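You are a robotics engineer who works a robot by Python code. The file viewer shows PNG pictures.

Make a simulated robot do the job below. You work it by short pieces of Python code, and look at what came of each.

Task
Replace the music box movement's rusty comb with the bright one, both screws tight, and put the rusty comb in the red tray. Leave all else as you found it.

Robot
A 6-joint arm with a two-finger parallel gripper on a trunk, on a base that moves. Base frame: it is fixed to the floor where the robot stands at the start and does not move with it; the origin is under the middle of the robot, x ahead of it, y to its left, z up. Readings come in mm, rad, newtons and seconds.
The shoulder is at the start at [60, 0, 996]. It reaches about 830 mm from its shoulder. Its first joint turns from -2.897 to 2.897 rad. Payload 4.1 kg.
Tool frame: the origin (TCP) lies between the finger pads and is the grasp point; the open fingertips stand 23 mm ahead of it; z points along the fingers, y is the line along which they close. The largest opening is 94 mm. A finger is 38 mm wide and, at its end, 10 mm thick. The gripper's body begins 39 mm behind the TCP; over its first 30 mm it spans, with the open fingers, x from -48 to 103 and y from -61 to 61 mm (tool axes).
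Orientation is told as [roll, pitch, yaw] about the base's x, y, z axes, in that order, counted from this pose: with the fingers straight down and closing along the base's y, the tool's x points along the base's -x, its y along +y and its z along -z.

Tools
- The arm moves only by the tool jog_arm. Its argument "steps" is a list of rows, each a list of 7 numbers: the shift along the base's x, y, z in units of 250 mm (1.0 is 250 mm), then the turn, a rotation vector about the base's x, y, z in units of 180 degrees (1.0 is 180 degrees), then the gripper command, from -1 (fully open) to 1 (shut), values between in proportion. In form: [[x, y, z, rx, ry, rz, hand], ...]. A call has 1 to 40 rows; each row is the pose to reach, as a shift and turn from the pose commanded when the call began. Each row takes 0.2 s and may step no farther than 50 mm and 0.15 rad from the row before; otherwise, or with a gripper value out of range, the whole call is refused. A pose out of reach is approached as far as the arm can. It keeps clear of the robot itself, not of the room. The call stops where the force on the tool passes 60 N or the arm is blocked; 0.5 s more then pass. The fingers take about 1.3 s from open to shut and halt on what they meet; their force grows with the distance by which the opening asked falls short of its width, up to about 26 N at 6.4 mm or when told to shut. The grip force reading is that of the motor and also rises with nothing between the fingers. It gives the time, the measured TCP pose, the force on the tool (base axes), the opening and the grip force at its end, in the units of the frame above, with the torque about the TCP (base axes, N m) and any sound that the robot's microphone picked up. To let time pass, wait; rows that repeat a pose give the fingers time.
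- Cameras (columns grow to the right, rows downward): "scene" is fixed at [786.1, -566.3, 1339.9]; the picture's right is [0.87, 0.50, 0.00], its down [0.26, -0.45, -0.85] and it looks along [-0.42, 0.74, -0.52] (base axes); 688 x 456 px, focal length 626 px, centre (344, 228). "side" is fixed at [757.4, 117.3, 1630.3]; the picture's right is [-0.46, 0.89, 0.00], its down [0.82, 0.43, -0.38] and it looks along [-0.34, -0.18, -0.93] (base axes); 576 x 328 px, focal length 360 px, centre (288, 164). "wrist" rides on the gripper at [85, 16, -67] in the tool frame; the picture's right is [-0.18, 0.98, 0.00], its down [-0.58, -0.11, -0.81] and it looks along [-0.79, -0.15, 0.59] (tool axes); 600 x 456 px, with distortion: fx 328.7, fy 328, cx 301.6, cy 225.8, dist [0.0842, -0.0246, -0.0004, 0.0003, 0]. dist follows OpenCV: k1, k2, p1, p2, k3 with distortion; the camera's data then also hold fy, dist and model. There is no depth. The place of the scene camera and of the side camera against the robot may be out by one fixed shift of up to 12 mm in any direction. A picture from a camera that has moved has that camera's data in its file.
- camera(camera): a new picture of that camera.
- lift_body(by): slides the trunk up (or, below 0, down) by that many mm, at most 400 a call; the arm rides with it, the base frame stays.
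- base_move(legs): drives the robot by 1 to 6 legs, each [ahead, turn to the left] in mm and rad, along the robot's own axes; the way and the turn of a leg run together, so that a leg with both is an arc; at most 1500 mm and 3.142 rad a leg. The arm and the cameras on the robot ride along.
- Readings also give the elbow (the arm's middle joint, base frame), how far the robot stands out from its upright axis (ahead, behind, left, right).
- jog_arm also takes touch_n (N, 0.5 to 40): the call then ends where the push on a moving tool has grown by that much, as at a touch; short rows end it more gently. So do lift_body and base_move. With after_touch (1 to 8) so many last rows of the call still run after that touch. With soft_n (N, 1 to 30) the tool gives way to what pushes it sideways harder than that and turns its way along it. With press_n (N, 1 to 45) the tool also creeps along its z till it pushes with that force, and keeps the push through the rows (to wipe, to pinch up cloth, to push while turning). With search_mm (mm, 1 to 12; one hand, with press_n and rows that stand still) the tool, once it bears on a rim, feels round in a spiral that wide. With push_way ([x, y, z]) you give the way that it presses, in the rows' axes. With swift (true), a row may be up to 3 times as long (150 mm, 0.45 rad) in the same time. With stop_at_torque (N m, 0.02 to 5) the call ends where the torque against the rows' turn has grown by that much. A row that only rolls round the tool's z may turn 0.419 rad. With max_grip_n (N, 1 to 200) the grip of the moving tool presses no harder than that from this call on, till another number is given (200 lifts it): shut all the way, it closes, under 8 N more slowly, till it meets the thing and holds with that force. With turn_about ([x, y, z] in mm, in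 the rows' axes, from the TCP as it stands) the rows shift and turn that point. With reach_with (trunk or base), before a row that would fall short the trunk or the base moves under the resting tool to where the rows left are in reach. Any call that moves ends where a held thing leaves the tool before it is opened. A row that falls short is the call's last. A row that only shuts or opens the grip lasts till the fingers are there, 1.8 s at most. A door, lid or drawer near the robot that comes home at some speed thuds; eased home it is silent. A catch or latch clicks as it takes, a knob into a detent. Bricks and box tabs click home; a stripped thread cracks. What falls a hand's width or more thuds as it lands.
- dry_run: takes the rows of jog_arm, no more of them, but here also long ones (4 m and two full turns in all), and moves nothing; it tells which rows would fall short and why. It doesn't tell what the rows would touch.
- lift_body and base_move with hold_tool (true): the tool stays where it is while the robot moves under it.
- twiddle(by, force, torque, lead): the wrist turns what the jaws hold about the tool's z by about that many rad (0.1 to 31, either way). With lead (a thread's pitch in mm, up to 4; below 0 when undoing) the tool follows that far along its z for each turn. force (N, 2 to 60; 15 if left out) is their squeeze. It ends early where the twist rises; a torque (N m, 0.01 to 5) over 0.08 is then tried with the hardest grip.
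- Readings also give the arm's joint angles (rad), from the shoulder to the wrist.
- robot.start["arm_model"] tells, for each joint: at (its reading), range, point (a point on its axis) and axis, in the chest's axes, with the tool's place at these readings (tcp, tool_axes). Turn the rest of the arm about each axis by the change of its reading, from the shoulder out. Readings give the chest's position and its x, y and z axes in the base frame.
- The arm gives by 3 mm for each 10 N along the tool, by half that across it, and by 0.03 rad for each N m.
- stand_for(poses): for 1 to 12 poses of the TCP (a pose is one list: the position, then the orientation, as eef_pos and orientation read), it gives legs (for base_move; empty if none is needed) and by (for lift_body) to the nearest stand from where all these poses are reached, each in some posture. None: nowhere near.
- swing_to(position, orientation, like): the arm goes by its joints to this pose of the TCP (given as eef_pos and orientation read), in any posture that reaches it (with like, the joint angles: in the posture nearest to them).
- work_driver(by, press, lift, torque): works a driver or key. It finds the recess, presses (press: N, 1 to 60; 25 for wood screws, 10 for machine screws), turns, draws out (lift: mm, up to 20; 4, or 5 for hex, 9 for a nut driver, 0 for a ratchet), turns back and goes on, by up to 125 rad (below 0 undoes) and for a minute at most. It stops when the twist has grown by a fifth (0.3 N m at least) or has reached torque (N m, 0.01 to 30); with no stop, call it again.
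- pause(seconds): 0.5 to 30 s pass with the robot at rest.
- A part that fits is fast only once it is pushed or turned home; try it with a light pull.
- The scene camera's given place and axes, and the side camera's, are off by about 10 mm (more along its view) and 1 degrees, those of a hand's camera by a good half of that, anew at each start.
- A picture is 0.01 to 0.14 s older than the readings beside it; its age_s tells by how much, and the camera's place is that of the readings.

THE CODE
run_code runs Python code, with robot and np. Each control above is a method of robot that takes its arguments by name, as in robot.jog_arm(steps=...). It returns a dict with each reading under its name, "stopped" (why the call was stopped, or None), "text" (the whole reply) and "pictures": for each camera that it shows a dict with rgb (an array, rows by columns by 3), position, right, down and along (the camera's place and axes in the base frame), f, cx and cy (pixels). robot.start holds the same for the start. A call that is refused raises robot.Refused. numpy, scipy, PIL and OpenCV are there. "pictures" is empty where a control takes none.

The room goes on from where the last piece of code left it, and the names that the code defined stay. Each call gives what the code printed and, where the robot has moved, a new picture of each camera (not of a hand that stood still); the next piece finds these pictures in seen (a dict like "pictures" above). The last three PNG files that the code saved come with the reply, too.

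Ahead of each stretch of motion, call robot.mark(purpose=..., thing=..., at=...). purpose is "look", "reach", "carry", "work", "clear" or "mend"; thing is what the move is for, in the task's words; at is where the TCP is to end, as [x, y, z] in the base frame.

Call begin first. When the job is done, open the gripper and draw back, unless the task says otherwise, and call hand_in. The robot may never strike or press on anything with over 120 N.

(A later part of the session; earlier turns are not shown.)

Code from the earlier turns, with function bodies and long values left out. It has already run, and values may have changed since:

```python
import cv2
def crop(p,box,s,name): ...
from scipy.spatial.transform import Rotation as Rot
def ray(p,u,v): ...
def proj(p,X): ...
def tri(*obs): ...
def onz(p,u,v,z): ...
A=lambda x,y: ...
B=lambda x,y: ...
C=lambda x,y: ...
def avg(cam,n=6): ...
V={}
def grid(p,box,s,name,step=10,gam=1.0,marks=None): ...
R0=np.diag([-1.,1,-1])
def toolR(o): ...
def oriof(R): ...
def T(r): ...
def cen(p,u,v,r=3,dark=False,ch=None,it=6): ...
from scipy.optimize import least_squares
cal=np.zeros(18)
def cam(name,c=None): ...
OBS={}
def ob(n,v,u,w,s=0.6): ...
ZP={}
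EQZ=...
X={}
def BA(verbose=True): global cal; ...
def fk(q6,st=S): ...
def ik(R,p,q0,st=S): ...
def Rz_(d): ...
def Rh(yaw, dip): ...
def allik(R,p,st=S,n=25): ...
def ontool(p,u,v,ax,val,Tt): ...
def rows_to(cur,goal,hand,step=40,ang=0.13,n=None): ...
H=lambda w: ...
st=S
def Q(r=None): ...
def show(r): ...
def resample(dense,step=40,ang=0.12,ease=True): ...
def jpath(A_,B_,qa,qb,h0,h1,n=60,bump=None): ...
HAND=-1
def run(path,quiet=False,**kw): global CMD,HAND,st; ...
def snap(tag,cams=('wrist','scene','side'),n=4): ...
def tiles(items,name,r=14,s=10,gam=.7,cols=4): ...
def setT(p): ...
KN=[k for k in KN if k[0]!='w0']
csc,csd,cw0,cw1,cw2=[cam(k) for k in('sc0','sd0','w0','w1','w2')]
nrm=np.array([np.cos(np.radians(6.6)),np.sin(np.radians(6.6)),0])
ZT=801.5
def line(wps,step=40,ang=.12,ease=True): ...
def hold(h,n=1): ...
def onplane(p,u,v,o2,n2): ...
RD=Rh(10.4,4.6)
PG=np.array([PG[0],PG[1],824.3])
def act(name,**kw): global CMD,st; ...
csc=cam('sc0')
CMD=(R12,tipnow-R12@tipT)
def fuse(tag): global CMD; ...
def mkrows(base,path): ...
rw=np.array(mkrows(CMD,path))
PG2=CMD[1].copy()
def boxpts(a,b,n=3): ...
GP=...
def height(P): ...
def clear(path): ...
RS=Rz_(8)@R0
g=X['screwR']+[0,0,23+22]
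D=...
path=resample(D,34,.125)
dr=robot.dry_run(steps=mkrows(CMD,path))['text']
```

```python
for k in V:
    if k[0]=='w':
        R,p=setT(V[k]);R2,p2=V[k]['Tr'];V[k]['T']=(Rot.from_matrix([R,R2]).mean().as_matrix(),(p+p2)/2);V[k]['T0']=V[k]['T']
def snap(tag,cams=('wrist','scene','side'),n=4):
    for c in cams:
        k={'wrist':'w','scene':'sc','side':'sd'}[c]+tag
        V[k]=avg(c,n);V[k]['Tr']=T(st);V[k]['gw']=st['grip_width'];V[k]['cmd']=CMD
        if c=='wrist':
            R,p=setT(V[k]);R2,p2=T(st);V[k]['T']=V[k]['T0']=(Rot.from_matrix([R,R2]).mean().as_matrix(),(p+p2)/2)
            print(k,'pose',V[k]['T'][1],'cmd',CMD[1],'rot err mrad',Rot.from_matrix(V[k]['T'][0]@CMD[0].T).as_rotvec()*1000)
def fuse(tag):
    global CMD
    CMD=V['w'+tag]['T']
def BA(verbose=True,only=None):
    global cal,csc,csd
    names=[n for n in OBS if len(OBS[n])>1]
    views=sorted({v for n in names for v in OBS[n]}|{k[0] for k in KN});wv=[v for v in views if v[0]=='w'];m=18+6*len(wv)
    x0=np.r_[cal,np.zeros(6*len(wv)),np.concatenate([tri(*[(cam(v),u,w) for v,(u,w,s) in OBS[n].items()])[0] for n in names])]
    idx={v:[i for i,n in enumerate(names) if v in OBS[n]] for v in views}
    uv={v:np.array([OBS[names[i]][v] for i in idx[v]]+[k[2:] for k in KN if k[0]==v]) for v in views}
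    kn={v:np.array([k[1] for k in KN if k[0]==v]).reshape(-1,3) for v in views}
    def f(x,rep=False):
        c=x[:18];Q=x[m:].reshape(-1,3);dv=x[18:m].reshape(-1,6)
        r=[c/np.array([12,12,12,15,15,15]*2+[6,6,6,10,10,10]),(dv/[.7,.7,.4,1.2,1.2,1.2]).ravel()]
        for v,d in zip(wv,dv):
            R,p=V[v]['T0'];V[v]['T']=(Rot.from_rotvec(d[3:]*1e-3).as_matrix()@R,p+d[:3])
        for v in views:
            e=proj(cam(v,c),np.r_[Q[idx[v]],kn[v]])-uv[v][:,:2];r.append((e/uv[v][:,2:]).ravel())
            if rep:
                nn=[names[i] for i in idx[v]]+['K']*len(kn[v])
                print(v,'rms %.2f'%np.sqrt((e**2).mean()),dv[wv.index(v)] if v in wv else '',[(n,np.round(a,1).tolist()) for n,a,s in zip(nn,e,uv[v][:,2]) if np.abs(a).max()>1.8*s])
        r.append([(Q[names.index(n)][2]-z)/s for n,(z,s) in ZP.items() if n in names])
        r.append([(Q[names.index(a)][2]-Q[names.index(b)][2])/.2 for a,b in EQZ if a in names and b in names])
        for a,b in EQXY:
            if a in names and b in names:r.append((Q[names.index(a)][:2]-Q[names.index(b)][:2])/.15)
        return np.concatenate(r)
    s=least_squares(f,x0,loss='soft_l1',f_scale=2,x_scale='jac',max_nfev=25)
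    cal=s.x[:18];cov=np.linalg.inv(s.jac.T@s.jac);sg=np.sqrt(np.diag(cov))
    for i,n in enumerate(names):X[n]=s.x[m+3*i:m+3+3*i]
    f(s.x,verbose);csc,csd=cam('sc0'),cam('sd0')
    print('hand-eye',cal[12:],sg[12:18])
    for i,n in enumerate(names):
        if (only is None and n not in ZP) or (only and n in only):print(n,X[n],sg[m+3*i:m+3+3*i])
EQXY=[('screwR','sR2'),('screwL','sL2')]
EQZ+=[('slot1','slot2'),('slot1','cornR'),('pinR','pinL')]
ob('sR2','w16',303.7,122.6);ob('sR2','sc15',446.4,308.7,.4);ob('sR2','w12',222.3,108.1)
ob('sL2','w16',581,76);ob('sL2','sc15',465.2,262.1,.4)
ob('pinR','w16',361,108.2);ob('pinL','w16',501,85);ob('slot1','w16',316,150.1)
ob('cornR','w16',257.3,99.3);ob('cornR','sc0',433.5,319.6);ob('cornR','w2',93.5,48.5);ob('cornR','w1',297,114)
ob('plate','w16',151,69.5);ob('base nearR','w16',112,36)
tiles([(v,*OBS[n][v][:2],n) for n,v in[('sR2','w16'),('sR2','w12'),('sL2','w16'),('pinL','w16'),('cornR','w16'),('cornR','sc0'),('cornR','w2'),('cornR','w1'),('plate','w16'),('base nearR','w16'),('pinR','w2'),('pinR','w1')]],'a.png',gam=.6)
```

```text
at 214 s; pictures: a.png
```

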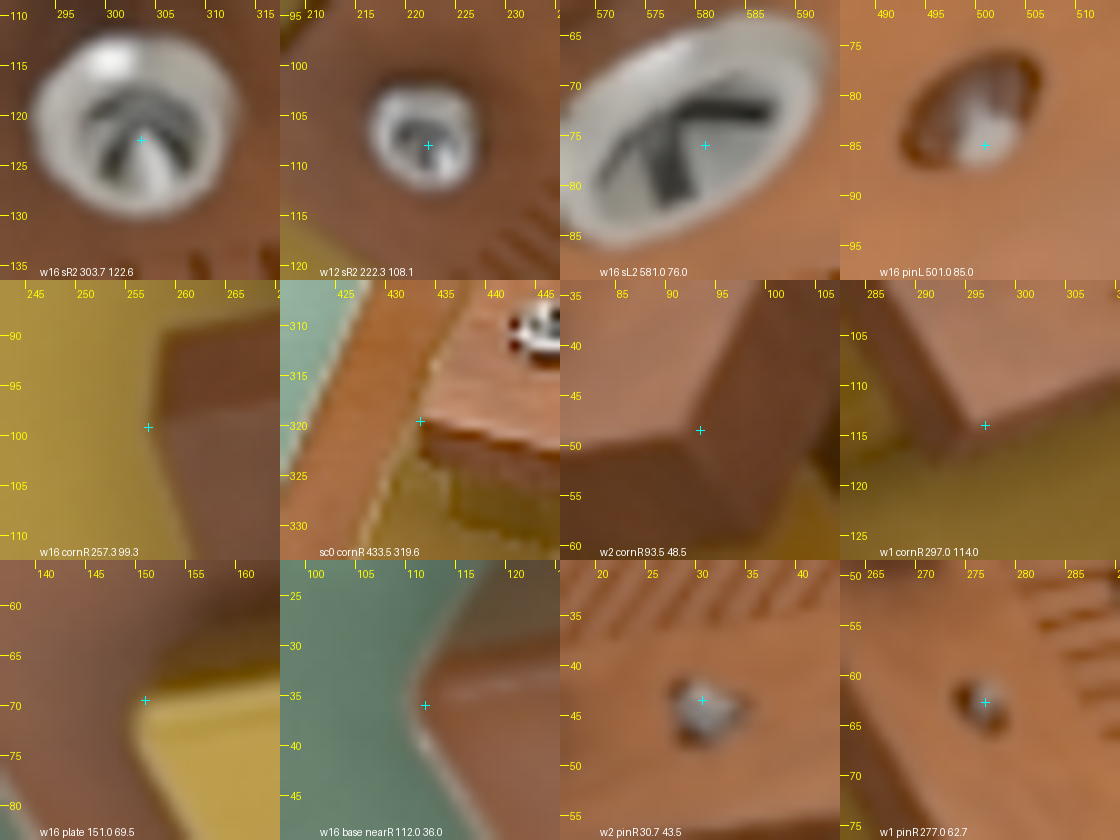

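```python
ob('sR2','w16',303.7,122.8);ob('sL2','w16',579.3,76.3,1);ob('pinL','w16',501,85.3);ob('cornR','w2',92.2,48.3);ob('cornR','w1',296,114.4);ob('plate','w16',150.5,71,1);ob('pinR','w2',30,42.5,1);ob('pinR','w1',277.7,62,1)
BA(only=['screwR','screwL','sR2','sL2','pinR','pinL','slot1','cornR','hole1','hole2','bh R','bh L','bpin R'])
c=cam('w16');R,p=V['w16']['T'];print(p,R.T@(X['sR2']-p))
print('head width',np.linalg.norm(onz(c,293,121,853)-onz(c,313.3,119.5,853)))
zc=X['cornR'][2];print('comb thickness',[proj(c,X['cornR']-[0,0,t]) for t in(5,6,7,8)])
print('pin hole',np.linalg.norm(onz(c,355,106,zc)-onz(c,366.7,104,zc)))
```

```text
sc0 rms 0.32  []
sc15 rms 0.15  []
sd0 rms 0.19  []
w0 rms 0.18 [ 0.31  0.14  0.12  0.5  -0.14 -0.15] []
w1 rms 0.49 [-0.08 -0.19 -0.17 -0.44  0.4   0.42] [('base nearR', [1.6, 0.4])]
w10 rms 0.13 [-0.07 -0.12  0.16  0.48 -0.03  0.22] []
w12 rms 0.24 [-0.24  0.08 -0.05  0.16  0.14 -0.36] []
w16 rms 0.38 [-0.51 -0.45 -0.07 -0.24  0.11 -0.25] []
w2 rms 0.25 [ 0.48  0.11 -0.02 -0.57 -0.3  -0.3 ] [('base nearR', [-1.1, -0.2])]
w8 rms 0.12 [-0.04  0.49  0.01  0.27  0.02  0.01] []
hand-eye [  4.58  -1.17  -9.42 -13.92   7.14  -4.  ] [0.48 0.44 0.68 1.09 1.06 2.21]
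screwR [599.62  -1.41 852.47] [0.48 0.4  0.54]
screwL [585.11 101.61 852.43] [0.48 0.51 0.56]
pinR [596.3   23.32 850.78] [0.44 0.4  0.58]
hole1 [562.19 285.96 813.44] [1.14 1.69 1.34]
hole2 [591.98 289.08 813.44] [1.12 1.67 1.34]
bh R [669.32 244.74 825.03] [0.75 1.39 1.23]
bpin R [668.6  269.72 825.05] [0.79 1.68 1.45]
bh L [666.89 349.1  825.02] [0.91 1.73 1.23]
pinL [588.74  77.   850.81] [0.48 0.48 0.59]
slot1 [620.49   3.89 849.1 ] [0.54 0.42 0.56]
sR2 [599.65  -1.44 854.27] [0.48 0.4  0.64]
sL2 [585.1  101.65 854.09] [0.49 0.53 0.72]
cornR [591.26 -21.   849.06] [0.5  0.4  0.56]
[598.28  -1.05 898.37] [-1.03 -0.48 44.11]
head width 8.912547796856991
comb thickness [array([[257.99,  92.44]]), array([[258.15,  91.05]]), array([[258.31,  89.68]]), array([[258.48,  88.32]])]
pin hole 4.960455229387754
at 214 s; pictures: none, as the robot has not moved
```

```python
fuse('16')
g=np.array([X['sR2'][0],X['sR2'][1],849.1+23])
robot.mark(purpose='reach',thing='right comb screw',at=list(g+[0,0,2]))
r=run(line([(RS,g+[0,0,3],H(18))],step=10))
r=run(line([(RS,g-[0,0,2],H(18))],step=.5,ease=False),touch_n=2)
snap('17',('wrist','scene'))
c=cam('w17');I=(np.eye(3),np.zeros(3))
def tcam():
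    v=dict(V['w17']);v['T']=I;return cam(v)
def headfit(k,u,v,r=16):
    a=V[k]['rgb'];sub=a[v-r:v+r,u-r:u+r];sub=cv2.resize(sub.astype(np.float32),None,fx=8,fy=8,interpolation=cv2.INTER_CUBIC)
    m=((sub[...,2]/(sub[...,0]+1))>.68)&((sub[...,1]/(sub[...,0]+1))<1.15)
    n,lab,stt,ce=cv2.connectedComponentsWithStats(m.astype(np.uint8));i=1+np.argmax(stt[1:,4])
    hull=cv2.convexHull(np.argwhere(lab==i)[:,::-1].astype(np.int32));mm=cv2.moments(hull)
    x,y,w,h=stt[i,:4]
    return np.array([u-r-.5+(mm['m10']/mm['m00']+.5)/8,v-r-.5+(mm['m01']/mm['m00']+.5)/8,w/8,h/8])
print(proj(tcam(),[[0,0,23-5.1],[0,0,23]]))
grid(V['w17'],(240,100,400,220),8,'a.png',10,.7,proj(tcam(),[[0,0,23-5.1]]))
```

```text
{'stopped': None, 'time_s': 215.2, 'eef_pos': [599.0, -1.8, 874.0], 'orientation': [0.0, 0.0, 0.137], 'ft_force': [-0.2, 0.5, 0.6], 'moment': [0.0, 0.01, 0.01], 'grip_width': 17.0, 'finger_force': 0.0, 'joint angles': [0.005, 0.771, 0.0, 1.361, 0.002, 1.016, -0.14]}
  >> joints allow a turn about the tool's z of: [3.142, -2.793]
{'stopped': "stopped in row 8: the force on the tool changed by as much as was asked; the commanded pose now lies on the row's line, as far along as the tool got", 'time_s': 217.3, 'eef_pos': [600.5, -1.0, 870.9], 'orientation': [0.0, 0.0, 0.137], 'ft_force': [-0.4, -0.2, 1.7], 'moment': [-0.01, 0.01, 0.03], 'grip_width': 16.9, 'finger_force': 0.1, 'joint angles': [0.005, 0.777, 0.0, 1.36, 0.002, 1.012, -0.14]}
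  >> joints allow a turn about the tool's z of: [3.142, -2.793] | stopped in row 8: the force on the tool changed by as much as was asked; the commanded pose now lies on the row's line, as far along as the tool got
w17 pose [600.48  -0.44 871.69] cmd [600.5  -1.  870.9] rot err mrad [0.86 0.05 0.46]
[[304.97 163.37]
 [304.89 154.31]]
at 217 s; pictures: scene, wrist, side, a.png
```

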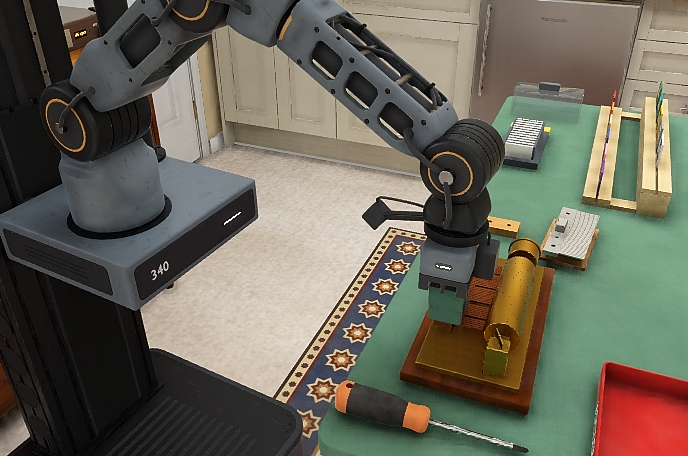

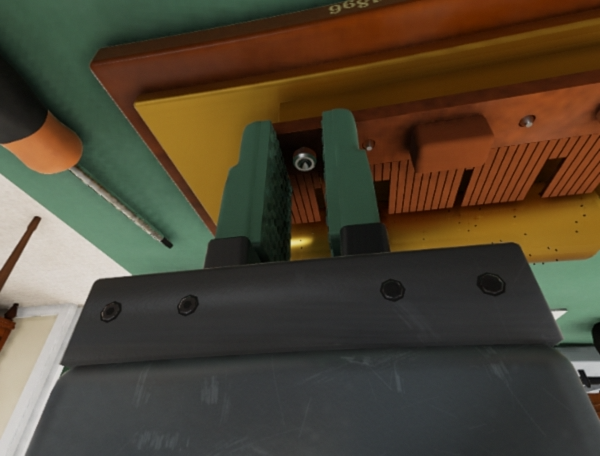

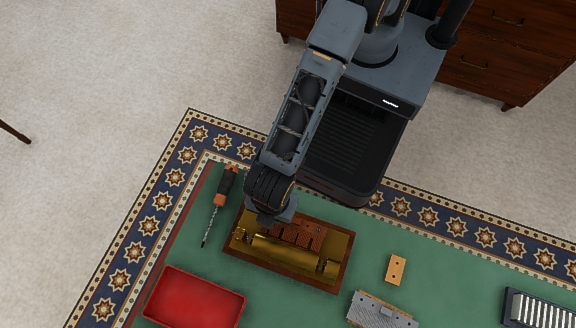

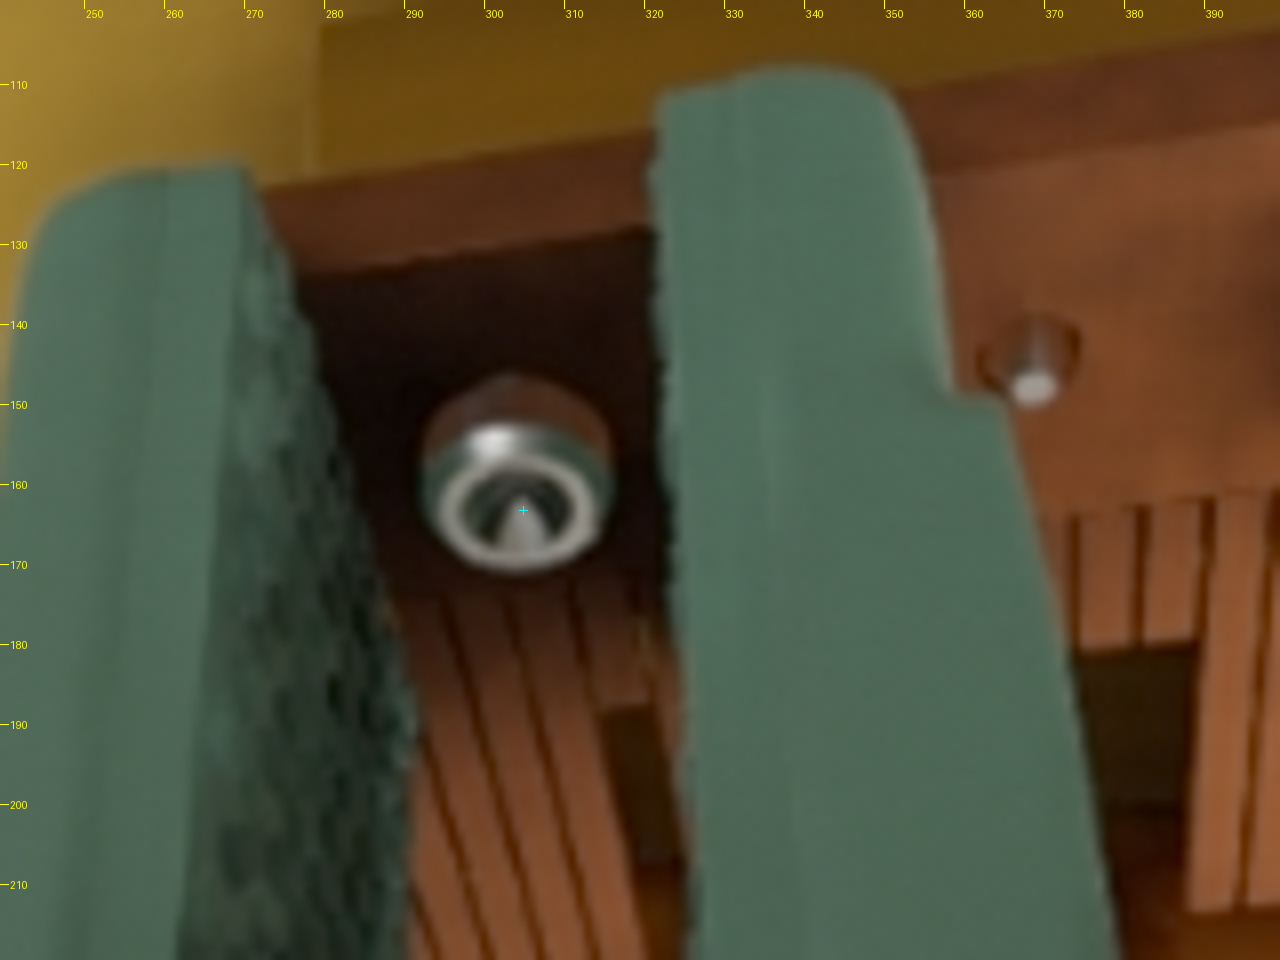

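```python
CMD=(RS,np.array([g[0],g[1],871.1]))
robot.mark(purpose='work',thing='right comb screw: spin it out',at=list(CMD[1]+[0,0,5]))
r=run([(RS,CMD[1]+[0,-.3,2.3],HAND)])
r=act('twiddle',by=-12.6,force=15,lead=-0.8)
snap('18',('wrist','scene'))
grid(V['w18'],(240,100,400,220),8,'a.png',10,.7,proj(tcam(),[[0,0,23-3.3]]))
```

```text
{'stopped': None, 'time_s': 217.7, 'eef_pos': [599.0, -1.8, 874.6], 'orientation': [0.0, 0.0, 0.137], 'ft_force': [0.6, 0.7, -0.5], 'moment': [-0.04, 0.0, -0.02], 'grip_width': 17.0, 'finger_force': 0.1, 'joint angles': [0.007, 0.773, 0.0, 1.361, 0.0, 1.014, -0.141]}
  >> joints allow a turn about the tool's z of: [3.142, -2.793]
{'stopped': None, 'time_s': 252.2, 'eef_pos': [599.6, -1.2, 879.5], 'orientation': [0.003, -0.02, 0.203], 'ft_force': [-0.1, -0.2, 0.8], 'moment': [0.02, -0.04, -0.01], 'grip_width': 15.6, 'finger_force': 0.0, 'joint angles': [0.009, 0.756, 0.0, 1.375, 0.007, 0.998, -0.211]}
  >> mean force: [-0.33, 0.55, -2.16] | fingers rolled: -12.601 | strokes: 6
w18 pose [599.96  -0.86 878.79] cmd [599.6  -1.2 879.5] rot err mrad [ 0.03 -0.17  0.61]
at 252 s; pictures: scene, wrist, side, a.png
```

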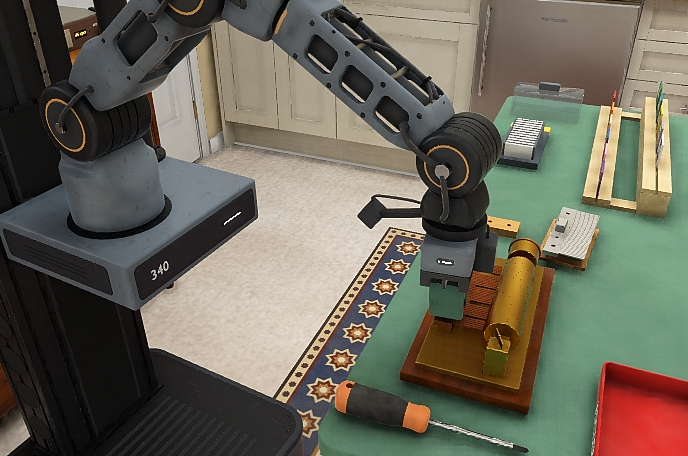

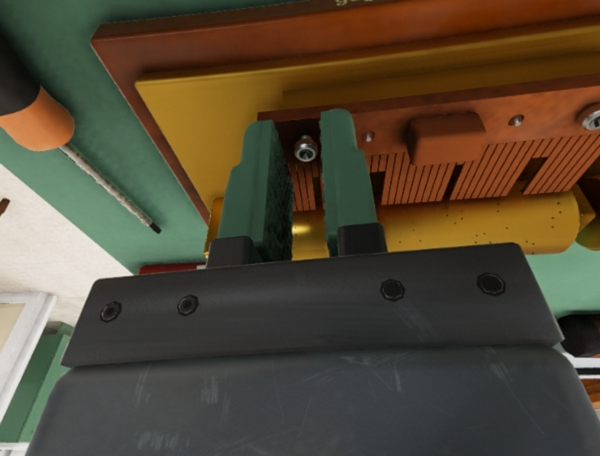

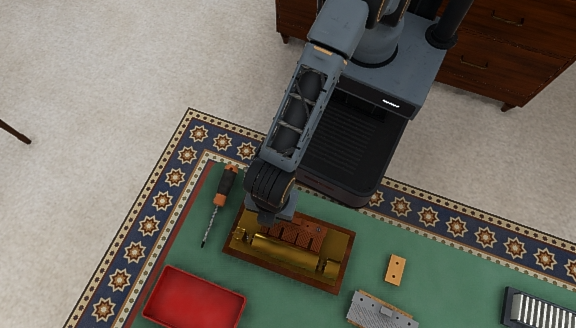

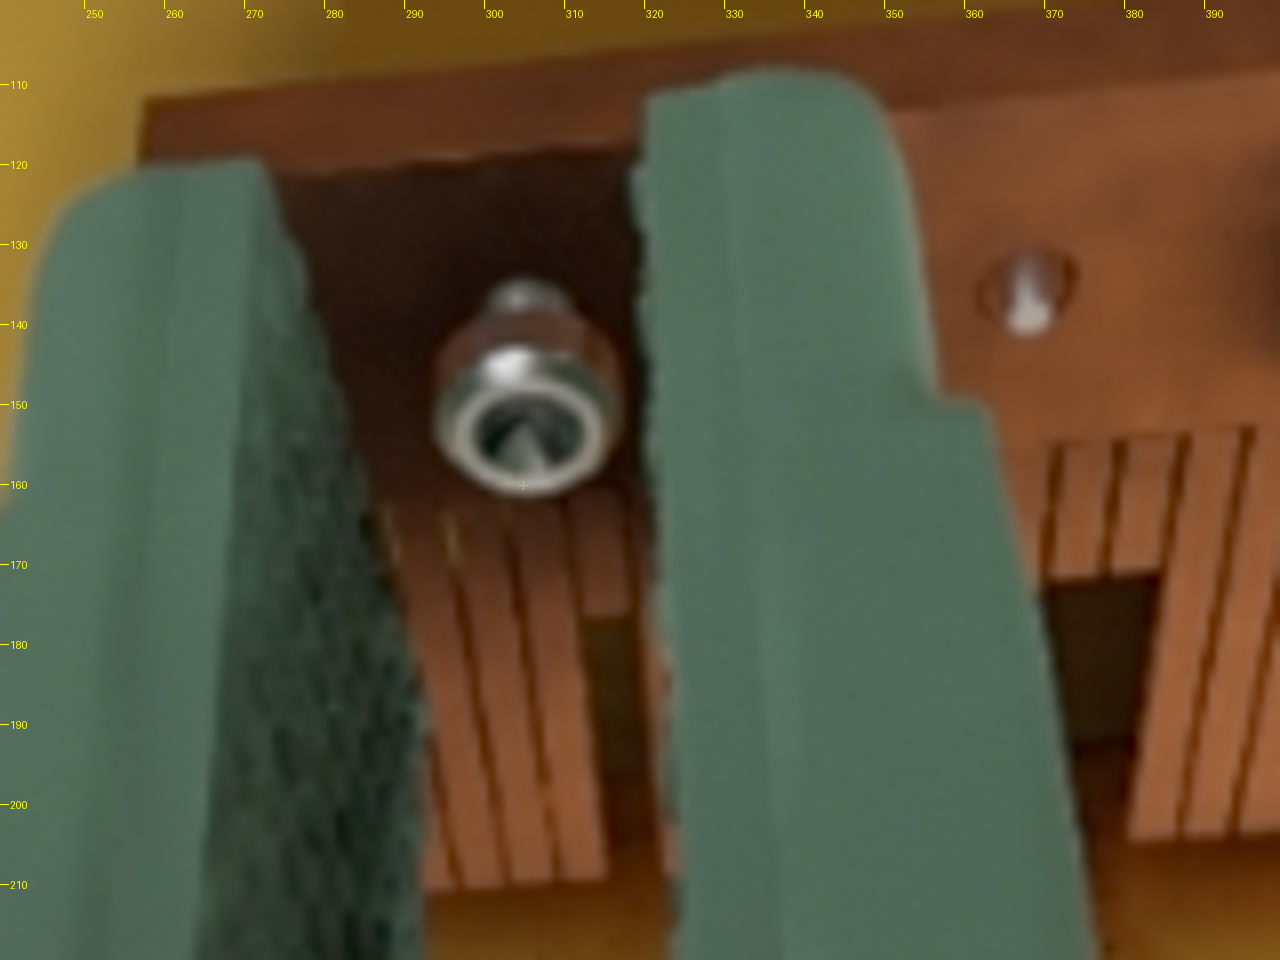

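```python
ob('sR2','w17',304.1,163.6);ob('pinR','w17',368.7,147.9);ob('slot1','w17',317.6,188);ob('slot2','w17',381,180.2)
ob('pinR','w18',368,139);ob('slot1','w18',315.7,176.3);ob('slot2','w18',376.8,171.3);ob('cornR','w18',256.6,122.3,2)
ob('sR3','w18',305.6,153.9);ob('sR3','sc18',446.6,307.5,5);EQXY.append(('sR2','sR3'))
for k in('w17','w18'):
    q=cen(V[k],*proj(cam(k),X['pinL']+[0,0,.3])[0],r=3,ch=2);print(q);ob('pinL',k,*q,.8)
BA(False,only=['screwR','sR2','sR3','sL2','pinR','pinL','slot1'])
print(V['w17']['T'][1],V['w18']['T'][1])
```

```text
(np.float64(528.2453634085111), np.float64(122.65253777518393))
(np.float64(516.9295505360244), np.float64(121.99674656163997))
hand-eye [  4.68  -1.37  -9.55 -13.91   7.33  -3.68] [0.46 0.41 0.64 1.05 1.05 2.18]
screwR [599.67  -1.25 852.43] [0.47 0.37 0.54]
pinR [596.44  23.49 850.79] [0.43 0.37 0.56]
pinL [588.72  77.12 850.76] [0.45 0.47 0.58]
slot1 [620.43   4.11 849.04] [0.51 0.37 0.55]
sR2 [599.7   -1.27 854.48] [0.47 0.35 0.61]
sL2 [585.15 101.81 854.12] [0.48 0.52 0.72]
sR3 [599.7   -1.28 856.3 ] [0.49 0.37 0.71]
[600.32  -0.74 871.82] [599.87  -1.52 878.83]
at 252 s; pictures: none, as the robot has not moved
```

```python
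fuse('18')
SR=np.array([599.7,-1.3]);SL=np.array([585.2,101.8])
g=np.r_[SR,874.0]
robot.mark(purpose='work',thing='right comb screw: spin it out',at=list(g+[0,0,4]))
r=run(line([(Rz_(11)@R0,g,H(16))],step=3))
snap('19',('wrist',))
r=act('twiddle',by=-15,force=24,lead=-1.0)
snap('20',('wrist','scene'))
tiles([('w19',305,160),('w20',305,160)],'a.png',r=40,s=7)
```

```text
{'stopped': None, 'time_s': 252.9, 'eef_pos': [598.2, -1.5, 874.6], 'orientation': [0.003, 0.004, 0.194], 'ft_force': [-0.6, -0.6, -0.3], 'moment': [-0.02, 0.03, 0.0], 'grip_width': 15.6, 'finger_force': 0.1, 'joint angles': [0.007, 0.775, 0.0, 1.358, 0.002, 1.021, -0.197]}
  >> joints allow a turn about the tool's z of: [3.142, -2.793]
w19 pose [599.17  -0.79 874.26] cmd [599.7  -1.3 874. ] rot err mrad [1.96 3.88 2.45]
{'stopped': 'it has come off its thread and is still held', 'time_s': 276.0, 'eef_pos': [599.4, -1.0, 877.8], 'orientation': [0.01, -0.004, 2.642], 'ft_force': [-0.2, -0.1, 0.9], 'moment': [0.02, -0.01, -0.05], 'grip_width': 7.9, 'finger_force': 26.4, 'joint angles': [0.003, 0.77, 0.0, 1.353, -0.01, 1.035, -2.637]}
  >> fingers rolled: -8.744 | strokes: 5 | stopped: it has come off its thread and is still held
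w20 pose [599.05  -0.47 878.03] cmd [599.4  -1.  877.8] rot err mrad [-1.03 -0.06  0.61]
at 276 s; pictures: scene, wrist, side, a.png
```

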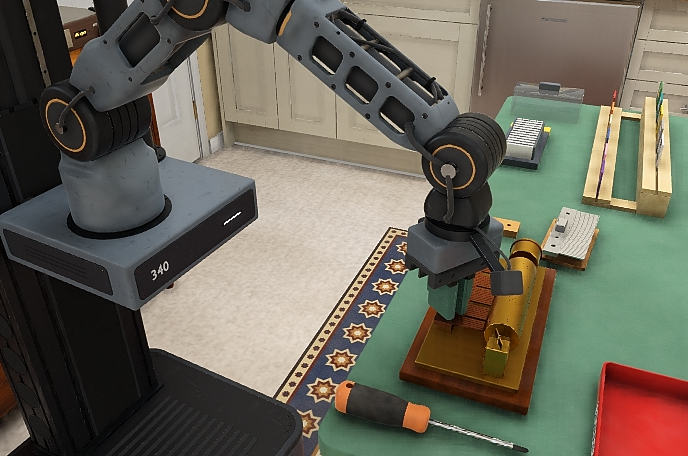

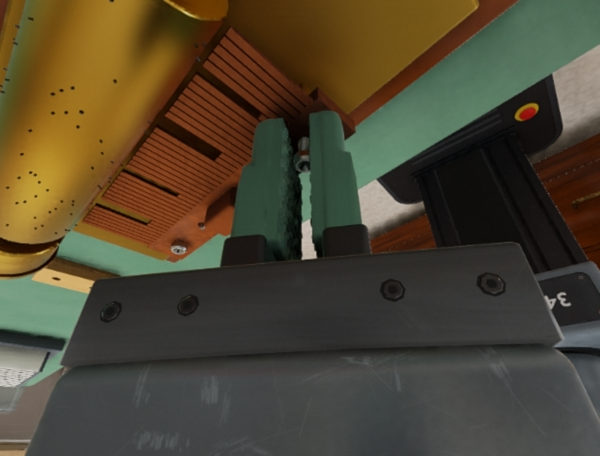

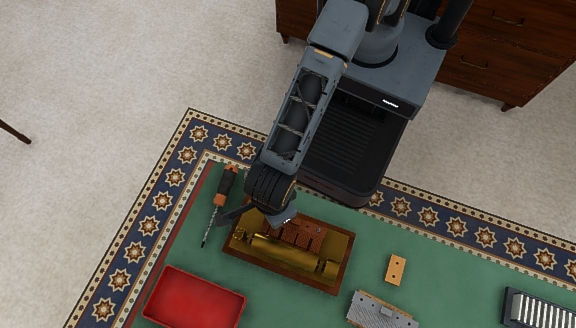

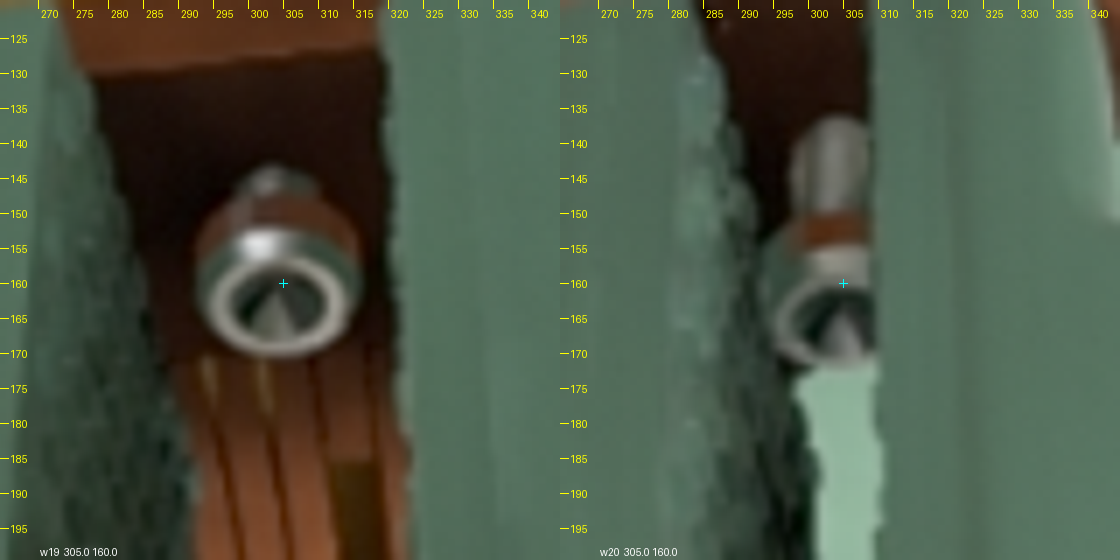

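```python
fuse('20')
g=X['hole2']+[0,0,23+11+14]
robot.mark(purpose='carry',thing='right comb screw to the two-hole block',at=list(X['hole2']+[0,0,25]))
a=CMD[1].copy();Ra=CMD[0]
p1=line([(Ra,a+[0,0,12],1)],step=4,ease=False)
def arc(A_,B_,h0,h1,up,n=40,pre=0.):
    # smooth hop: vertical start and end
    (Ra,a),(Rb,b)=A_,B_;a=np.array(a,float);b=np.array(b,float);rv=Rot.from_matrix(Rb@Ra.T).as_rotvec();out=[]
    zt=max(a[2],b[2])+up
    for t in np.linspace(0,1,n):
        s=3*t*t-2*t**3
        p=a+(b-a)*s;p[2]=(1-t)**3*a[2]+3*(1-t)**2*t*zt+3*(1-t)*t*t*zt+t**3*b[2]
        out.append((Rot.from_rotvec(rv*s).as_matrix()@Ra,p,h0+(h1-h0)*s))
    return out
p2=resample(arc((Ra,a+[0,0,12]),(RS,g),1,1,30),28,.125)
print(clear(p2),len(p1+p2))
dr=robot.dry_run(steps=mkrows(CMD,p1+p2))['text'];print(dr)
if 'every row' in dr:
    r=run(p1+p2);snap('21')
    grid(V['w21'],(220,20,400,200),6,'a.png',10,.7,proj(cam('w21'),[X['hole1'],X['hole2']]))
    grid(V['sc21'],(470,180,540,245),12,'b.png',10,.8)
```

```text
[18. 16.  1.  3.  5.  6.  6.  6.  6.  6.  6.  5.  4.  2.  0. 52. 49. 70. 65. 58. 45. 37.] 25
every row is in reach
{'stopped': 'stopped in row 4: the held thing left the tool; the commanded pose is now the measured one', 'time_s': 277.0, 'eef_pos': [599.4, 1.8, 895.8], 'orientation': [0.009, 0.002, 2.614], 'ft_force': [0.7, 0.4, 0.1], 'moment': [-0.02, 0.0, 0.01], 'grip_width': 0.0, 'finger_force': 19.4, 'joint angles': [-0.003, 0.744, 0.0, 1.344, -0.01, 1.066, -2.606]}
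  >> joints allow a turn about the tool's z of: [5.585, -0.349] | stopped in row 4: the held thing left the tool; the commanded pose is now the measured one
w21 pose [599.17   2.49 895.11] cmd [599.4   1.8 895.8] rot err mrad [0.8  1.07 1.8 ]
at 277 s; pictures: scene, wrist, side, a.png, b.png
```

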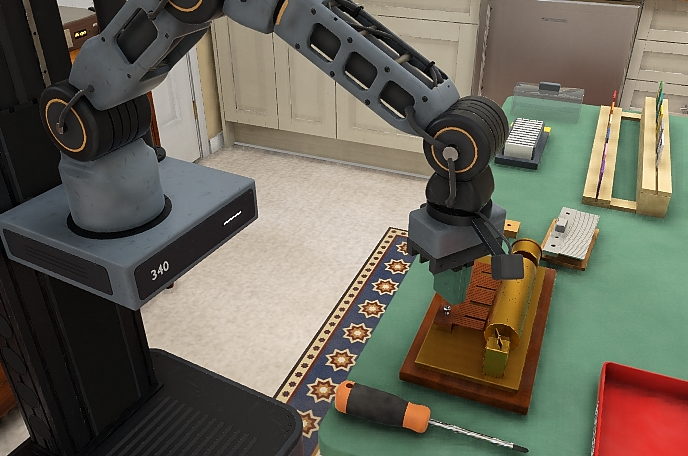

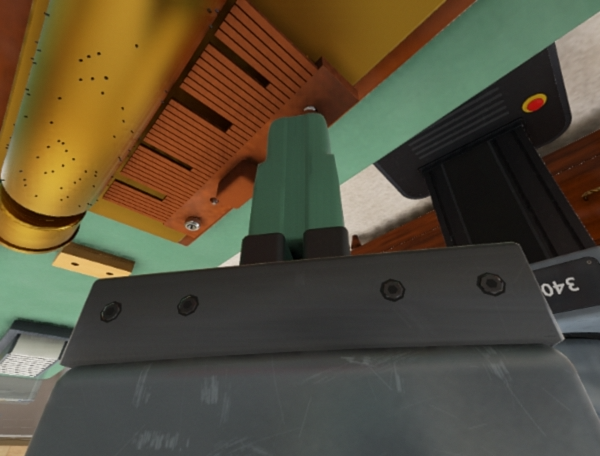

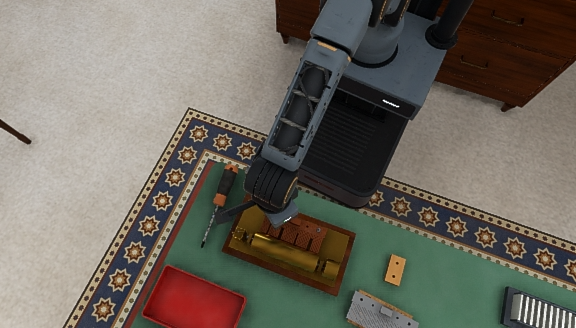

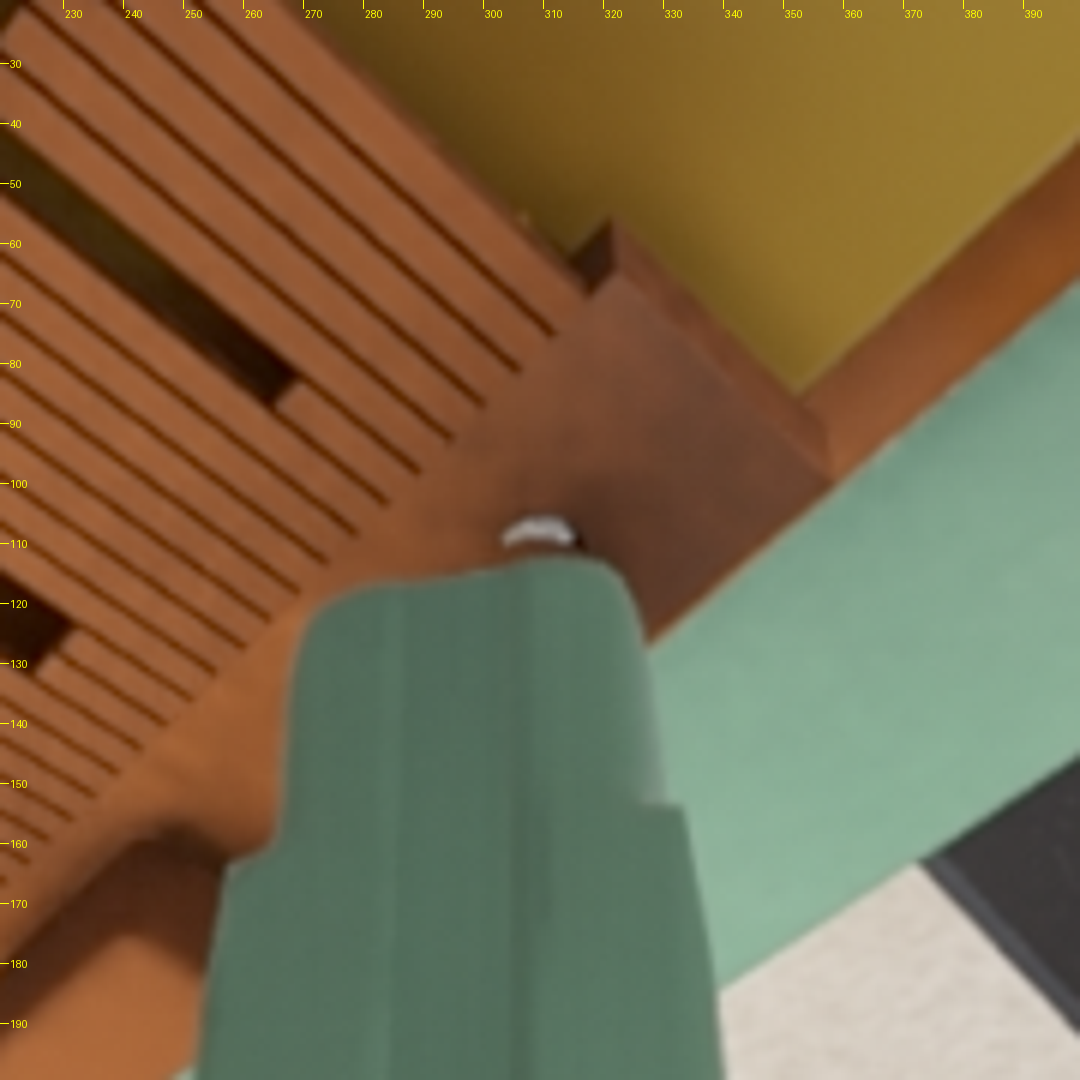

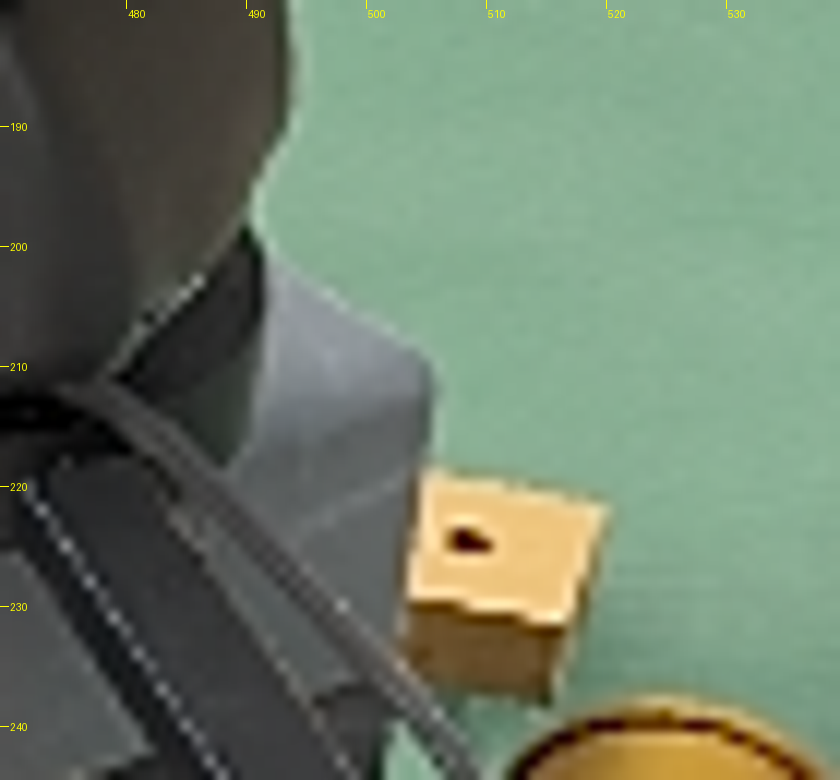

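```python
def shift(k1,k2,u,v,r=7):
    a=V[k1]['rgb'].mean(2).astype(np.float32);b=V[k2]['rgb'].mean(2).astype(np.float32)
    u=int(u);v=int(v);W=np.array([[1,0,u-r],[0,1,v-r]],np.float32)
    try: cc,W=cv2.findTransformECC(a[v-r:v+r+1,u-r:u+r+1],b,W,cv2.MOTION_TRANSLATION,(3,100,1e-5),None,3)
    except Exception: return np.array([np.nan,np.nan])
    return W[:,2]-[u-r,v-r]
for k in('sc15','sc18','sc20','sc21'):
    print(k,[shift('sc0',k,*q) for q in[(400,373),(527,409),(455,251),(552,270),(553,245)]])
print([shift('sd0','sd21',*q) for q in[(222,251),(338,295),(355,233)]])
tiles([('sc0',446.2,309.6),('sc15',446.2,309.6),('sc21',446.2,309.6),('w21',*proj(cam('w21'),X['hole2'])[0]),('w21',*proj(cam('w21'),X['hole1'])[0])]+[('w21',*proj(cam('w21'),X[n])[0]) for n in('sL2','cornR','slot1')],'a.png')
```

```text
sc15 [array([-0.27, -0.8 ]), array([-0.01,  0.01]), array([-0.05,  0.01]), array([0.09, 0.02]), array([ 0.12, -0.11])]
sc18 [array([0.18, 0.19]), array([ 0.01, -0.07]), array([nan, nan]), array([0.12, 0.05]), array([ 0.08, -0.11])]
sc20 [array([-0.39, -0.47]), array([-0.76,  0.14]), array([-37.05,  34.67]), array([1.43, 0.65]), array([ 0.09, -0.11])]
sc21 [array([-0.42, -0.45]), array([-0.78,  0.11]), array([-10.87,   4.51]), array([1.44, 0.67]), array([ 0.08, -0.12])]
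[array([-0.47, -0.29]), array([-0.51,  0.77]), array([-0.18,  0.83])]
at 277 s; pictures: a.png
```

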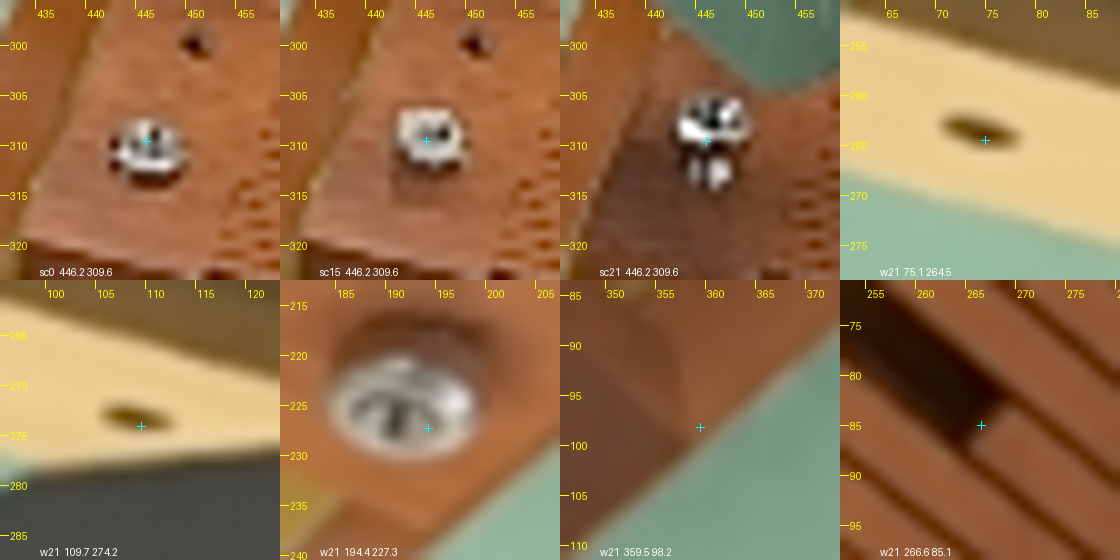

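```python
XB={n:X[n].copy() for n in X}
XB['hR']=np.r_[SR,849.0];XB['hL']=np.r_[SL,849.0]
def boxT(b,P):
    c0=np.r_[SR,0];return (np.asarray(P)-c0)@Rz_(b[2]).T+c0+[b[0],b[1],0]
def boxfit(k,obs,b0=(0,0,0)):
    c=cam(k)
    def f(b): return np.r_[(proj(c,boxT(b,[XB[n] for n in obs])+[0,0,b[3]])-np.array(list(obs.values()))).ravel()/.5,b[3]/.5]
    s=least_squares(f,np.r_[b0[:3],0]);print('box',s.x,'res',s.fun[:-1]*.5);return s.x
b=boxfit('w21',{'sL2':(191,226),'cornR':(358.4,99),'slot1':(267,84.5)})
fuse('21')
g=boxT(b,np.r_[SR,874.2]);print(g)
robot.mark(purpose='mend',thing='right comb screw: grip it anew',at=list(g))
RW=Rz_(150)@R0
r=run([(RW,np.r_[g[:2],CMD[1][2]-2],H(17)),(RW,np.r_[g[:2],CMD[1][2]-5],H(17)),(RW,np.r_[g[:2],886],H(17))])
if r['grip_width']>14: r=run(line([(RW,g,H(17))],step=5),touch_n=4)
snap('22',('wrist',))
grid(V['w22'],(240,100,400,220),8,'a.png',10,.7,proj(tcam(),[[0,0,874.2-857]]))
```

```text
box [-0.01  0.36 -1.1  -0.29] res [ 0.04 -0.06  0.45  0.22 -0.46 -0.07]
[599.69  -0.94 874.2 ]
{'stopped': None, 'time_s': 277.9, 'eef_pos': [600.0, -2.9, 885.7], 'orientation': [0.002, 0.001, 2.615], 'ft_force': [0.9, -0.4, -0.2], 'moment': [0.01, -0.02, -0.01], 'grip_width': 17.2, 'finger_force': 0.2, 'joint angles': [0.005, 0.756, 0.0, 1.354, -0.002, 1.04, -2.618]}
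  >> joints allow a turn about the tool's z of: [5.585, -0.349]
{'stopped': None, 'time_s': 279.1, 'eef_pos': [600.2, -1.6, 873.7], 'orientation': [0.002, 0.001, 2.615], 'ft_force': [-0.3, 0.7, -0.4], 'moment': [-0.03, 0.0, 0.0], 'grip_width': 17.2, 'finger_force': 0.0, 'joint angles': [0.005, 0.775, 0.0, 1.358, -0.002, 1.018, -2.618]}
  >> joints allow a turn about the tool's z of: [5.585, -0.349]
w22 pose [600.1   -1.34 873.32] cmd [599.69  -0.94 874.2 ] rot err mrad [-2.65  0.21 -2.13]
at 279 s; pictures: scene, wrist, side, a.png
```

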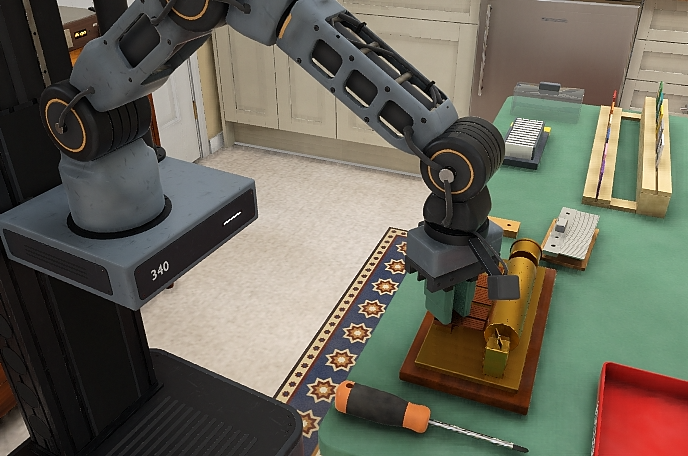

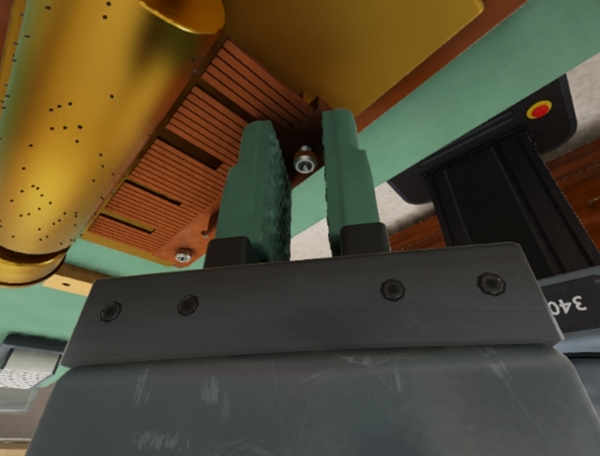

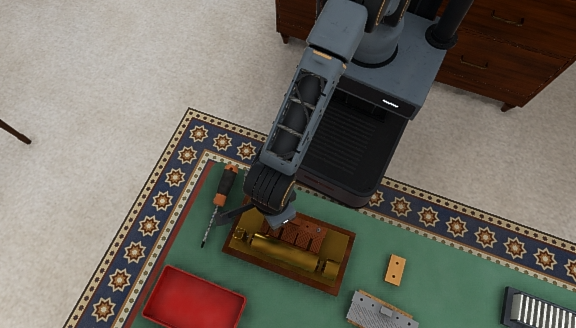

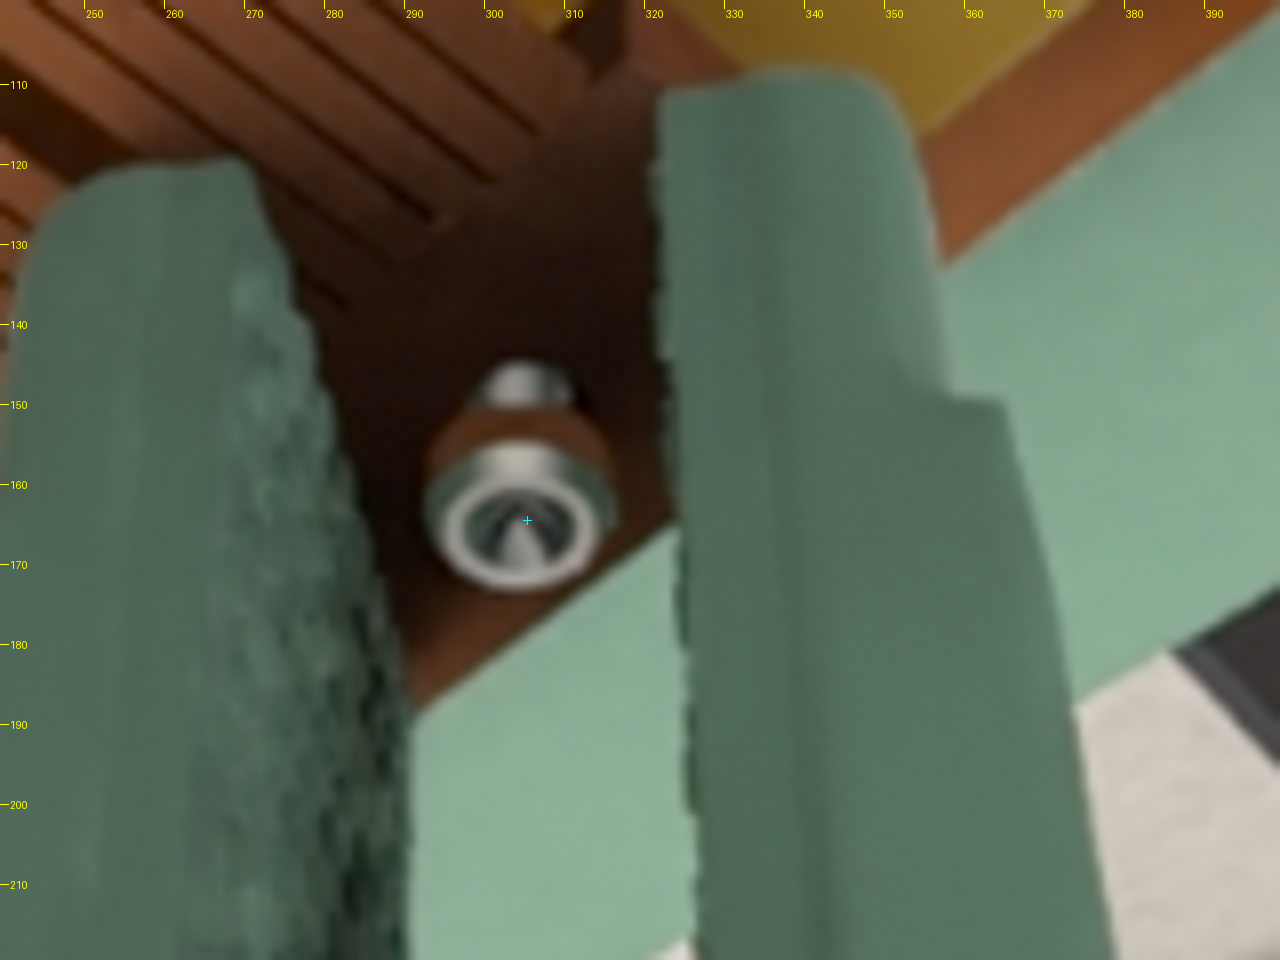

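```python
r=run(hold(1));snap('23',('wrist',))
robot.mark(purpose='carry',thing='right comb screw to the two-hole block',at=list(X['hole2']+[0,0,25]))
r=run(line([(CMD[0],CMD[1]+[0,0,14],1)],step=1.4,ease=False),touch_n=3.5)
snap('24',('wrist','scene'))
tiles([('w23',305,150),('w24',305,150)],'a.png',r=40,s=7)
tiles([('sc24',446,303)],'b.png',r=20,s=12)
```

```text
{'stopped': None, 'time_s': 280.1, 'eef_pos': [600.3, -1.6, 873.2], 'orientation': [0.001, 0.003, 2.615], 'ft_force': [-0.3, 1.1, -0.6], 'moment': [0.01, -0.02, 0.04], 'grip_width': 8.1, 'finger_force': 25.4, 'joint angles': [0.007, 0.775, 0.0, 1.36, -0.002, 1.014, -2.618]}
  >> mean force: [0.06, 0.12, 0.07] | joints allow a turn about the tool's z of: [5.585, -0.349]
w23 pose [600.21  -1.38 872.83] cmd [599.69  -0.94 874.2 ] rot err mrad [-2.31 -1.88 -2.  ]
{'stopped': "stopped in row 2: the force on the tool changed by as much as was asked; the commanded pose now lies on the row's line, as far along as the tool got", 'time_s': 281.1, 'eef_pos': [600.3, -1.6, 873.2], 'orientation': [0.001, 0.003, 2.617], 'ft_force': [1.9, -1.5, 0.3], 'moment': [0.0, -0.08, 0.0], 'grip_width': 8.1, 'finger_force': 26.2, 'joint angles': [0.005, 0.773, 0.0, 1.361, -0.002, 1.012, -2.616]}
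  >> joints allow a turn about the tool's z of: [5.585, -0.349] | stopped in row 2: the force on the tool changed by as much as was asked; the commanded pose now lies on the row's line, as far along as the tool got
w24 pose [600.31  -0.93 872.96] cmd [600.3  -1.6 873.2] rot err mrad [ 0.46  0.37 -0.26]
at 281 s; pictures: scene, wrist, side, a.png, b.png
```

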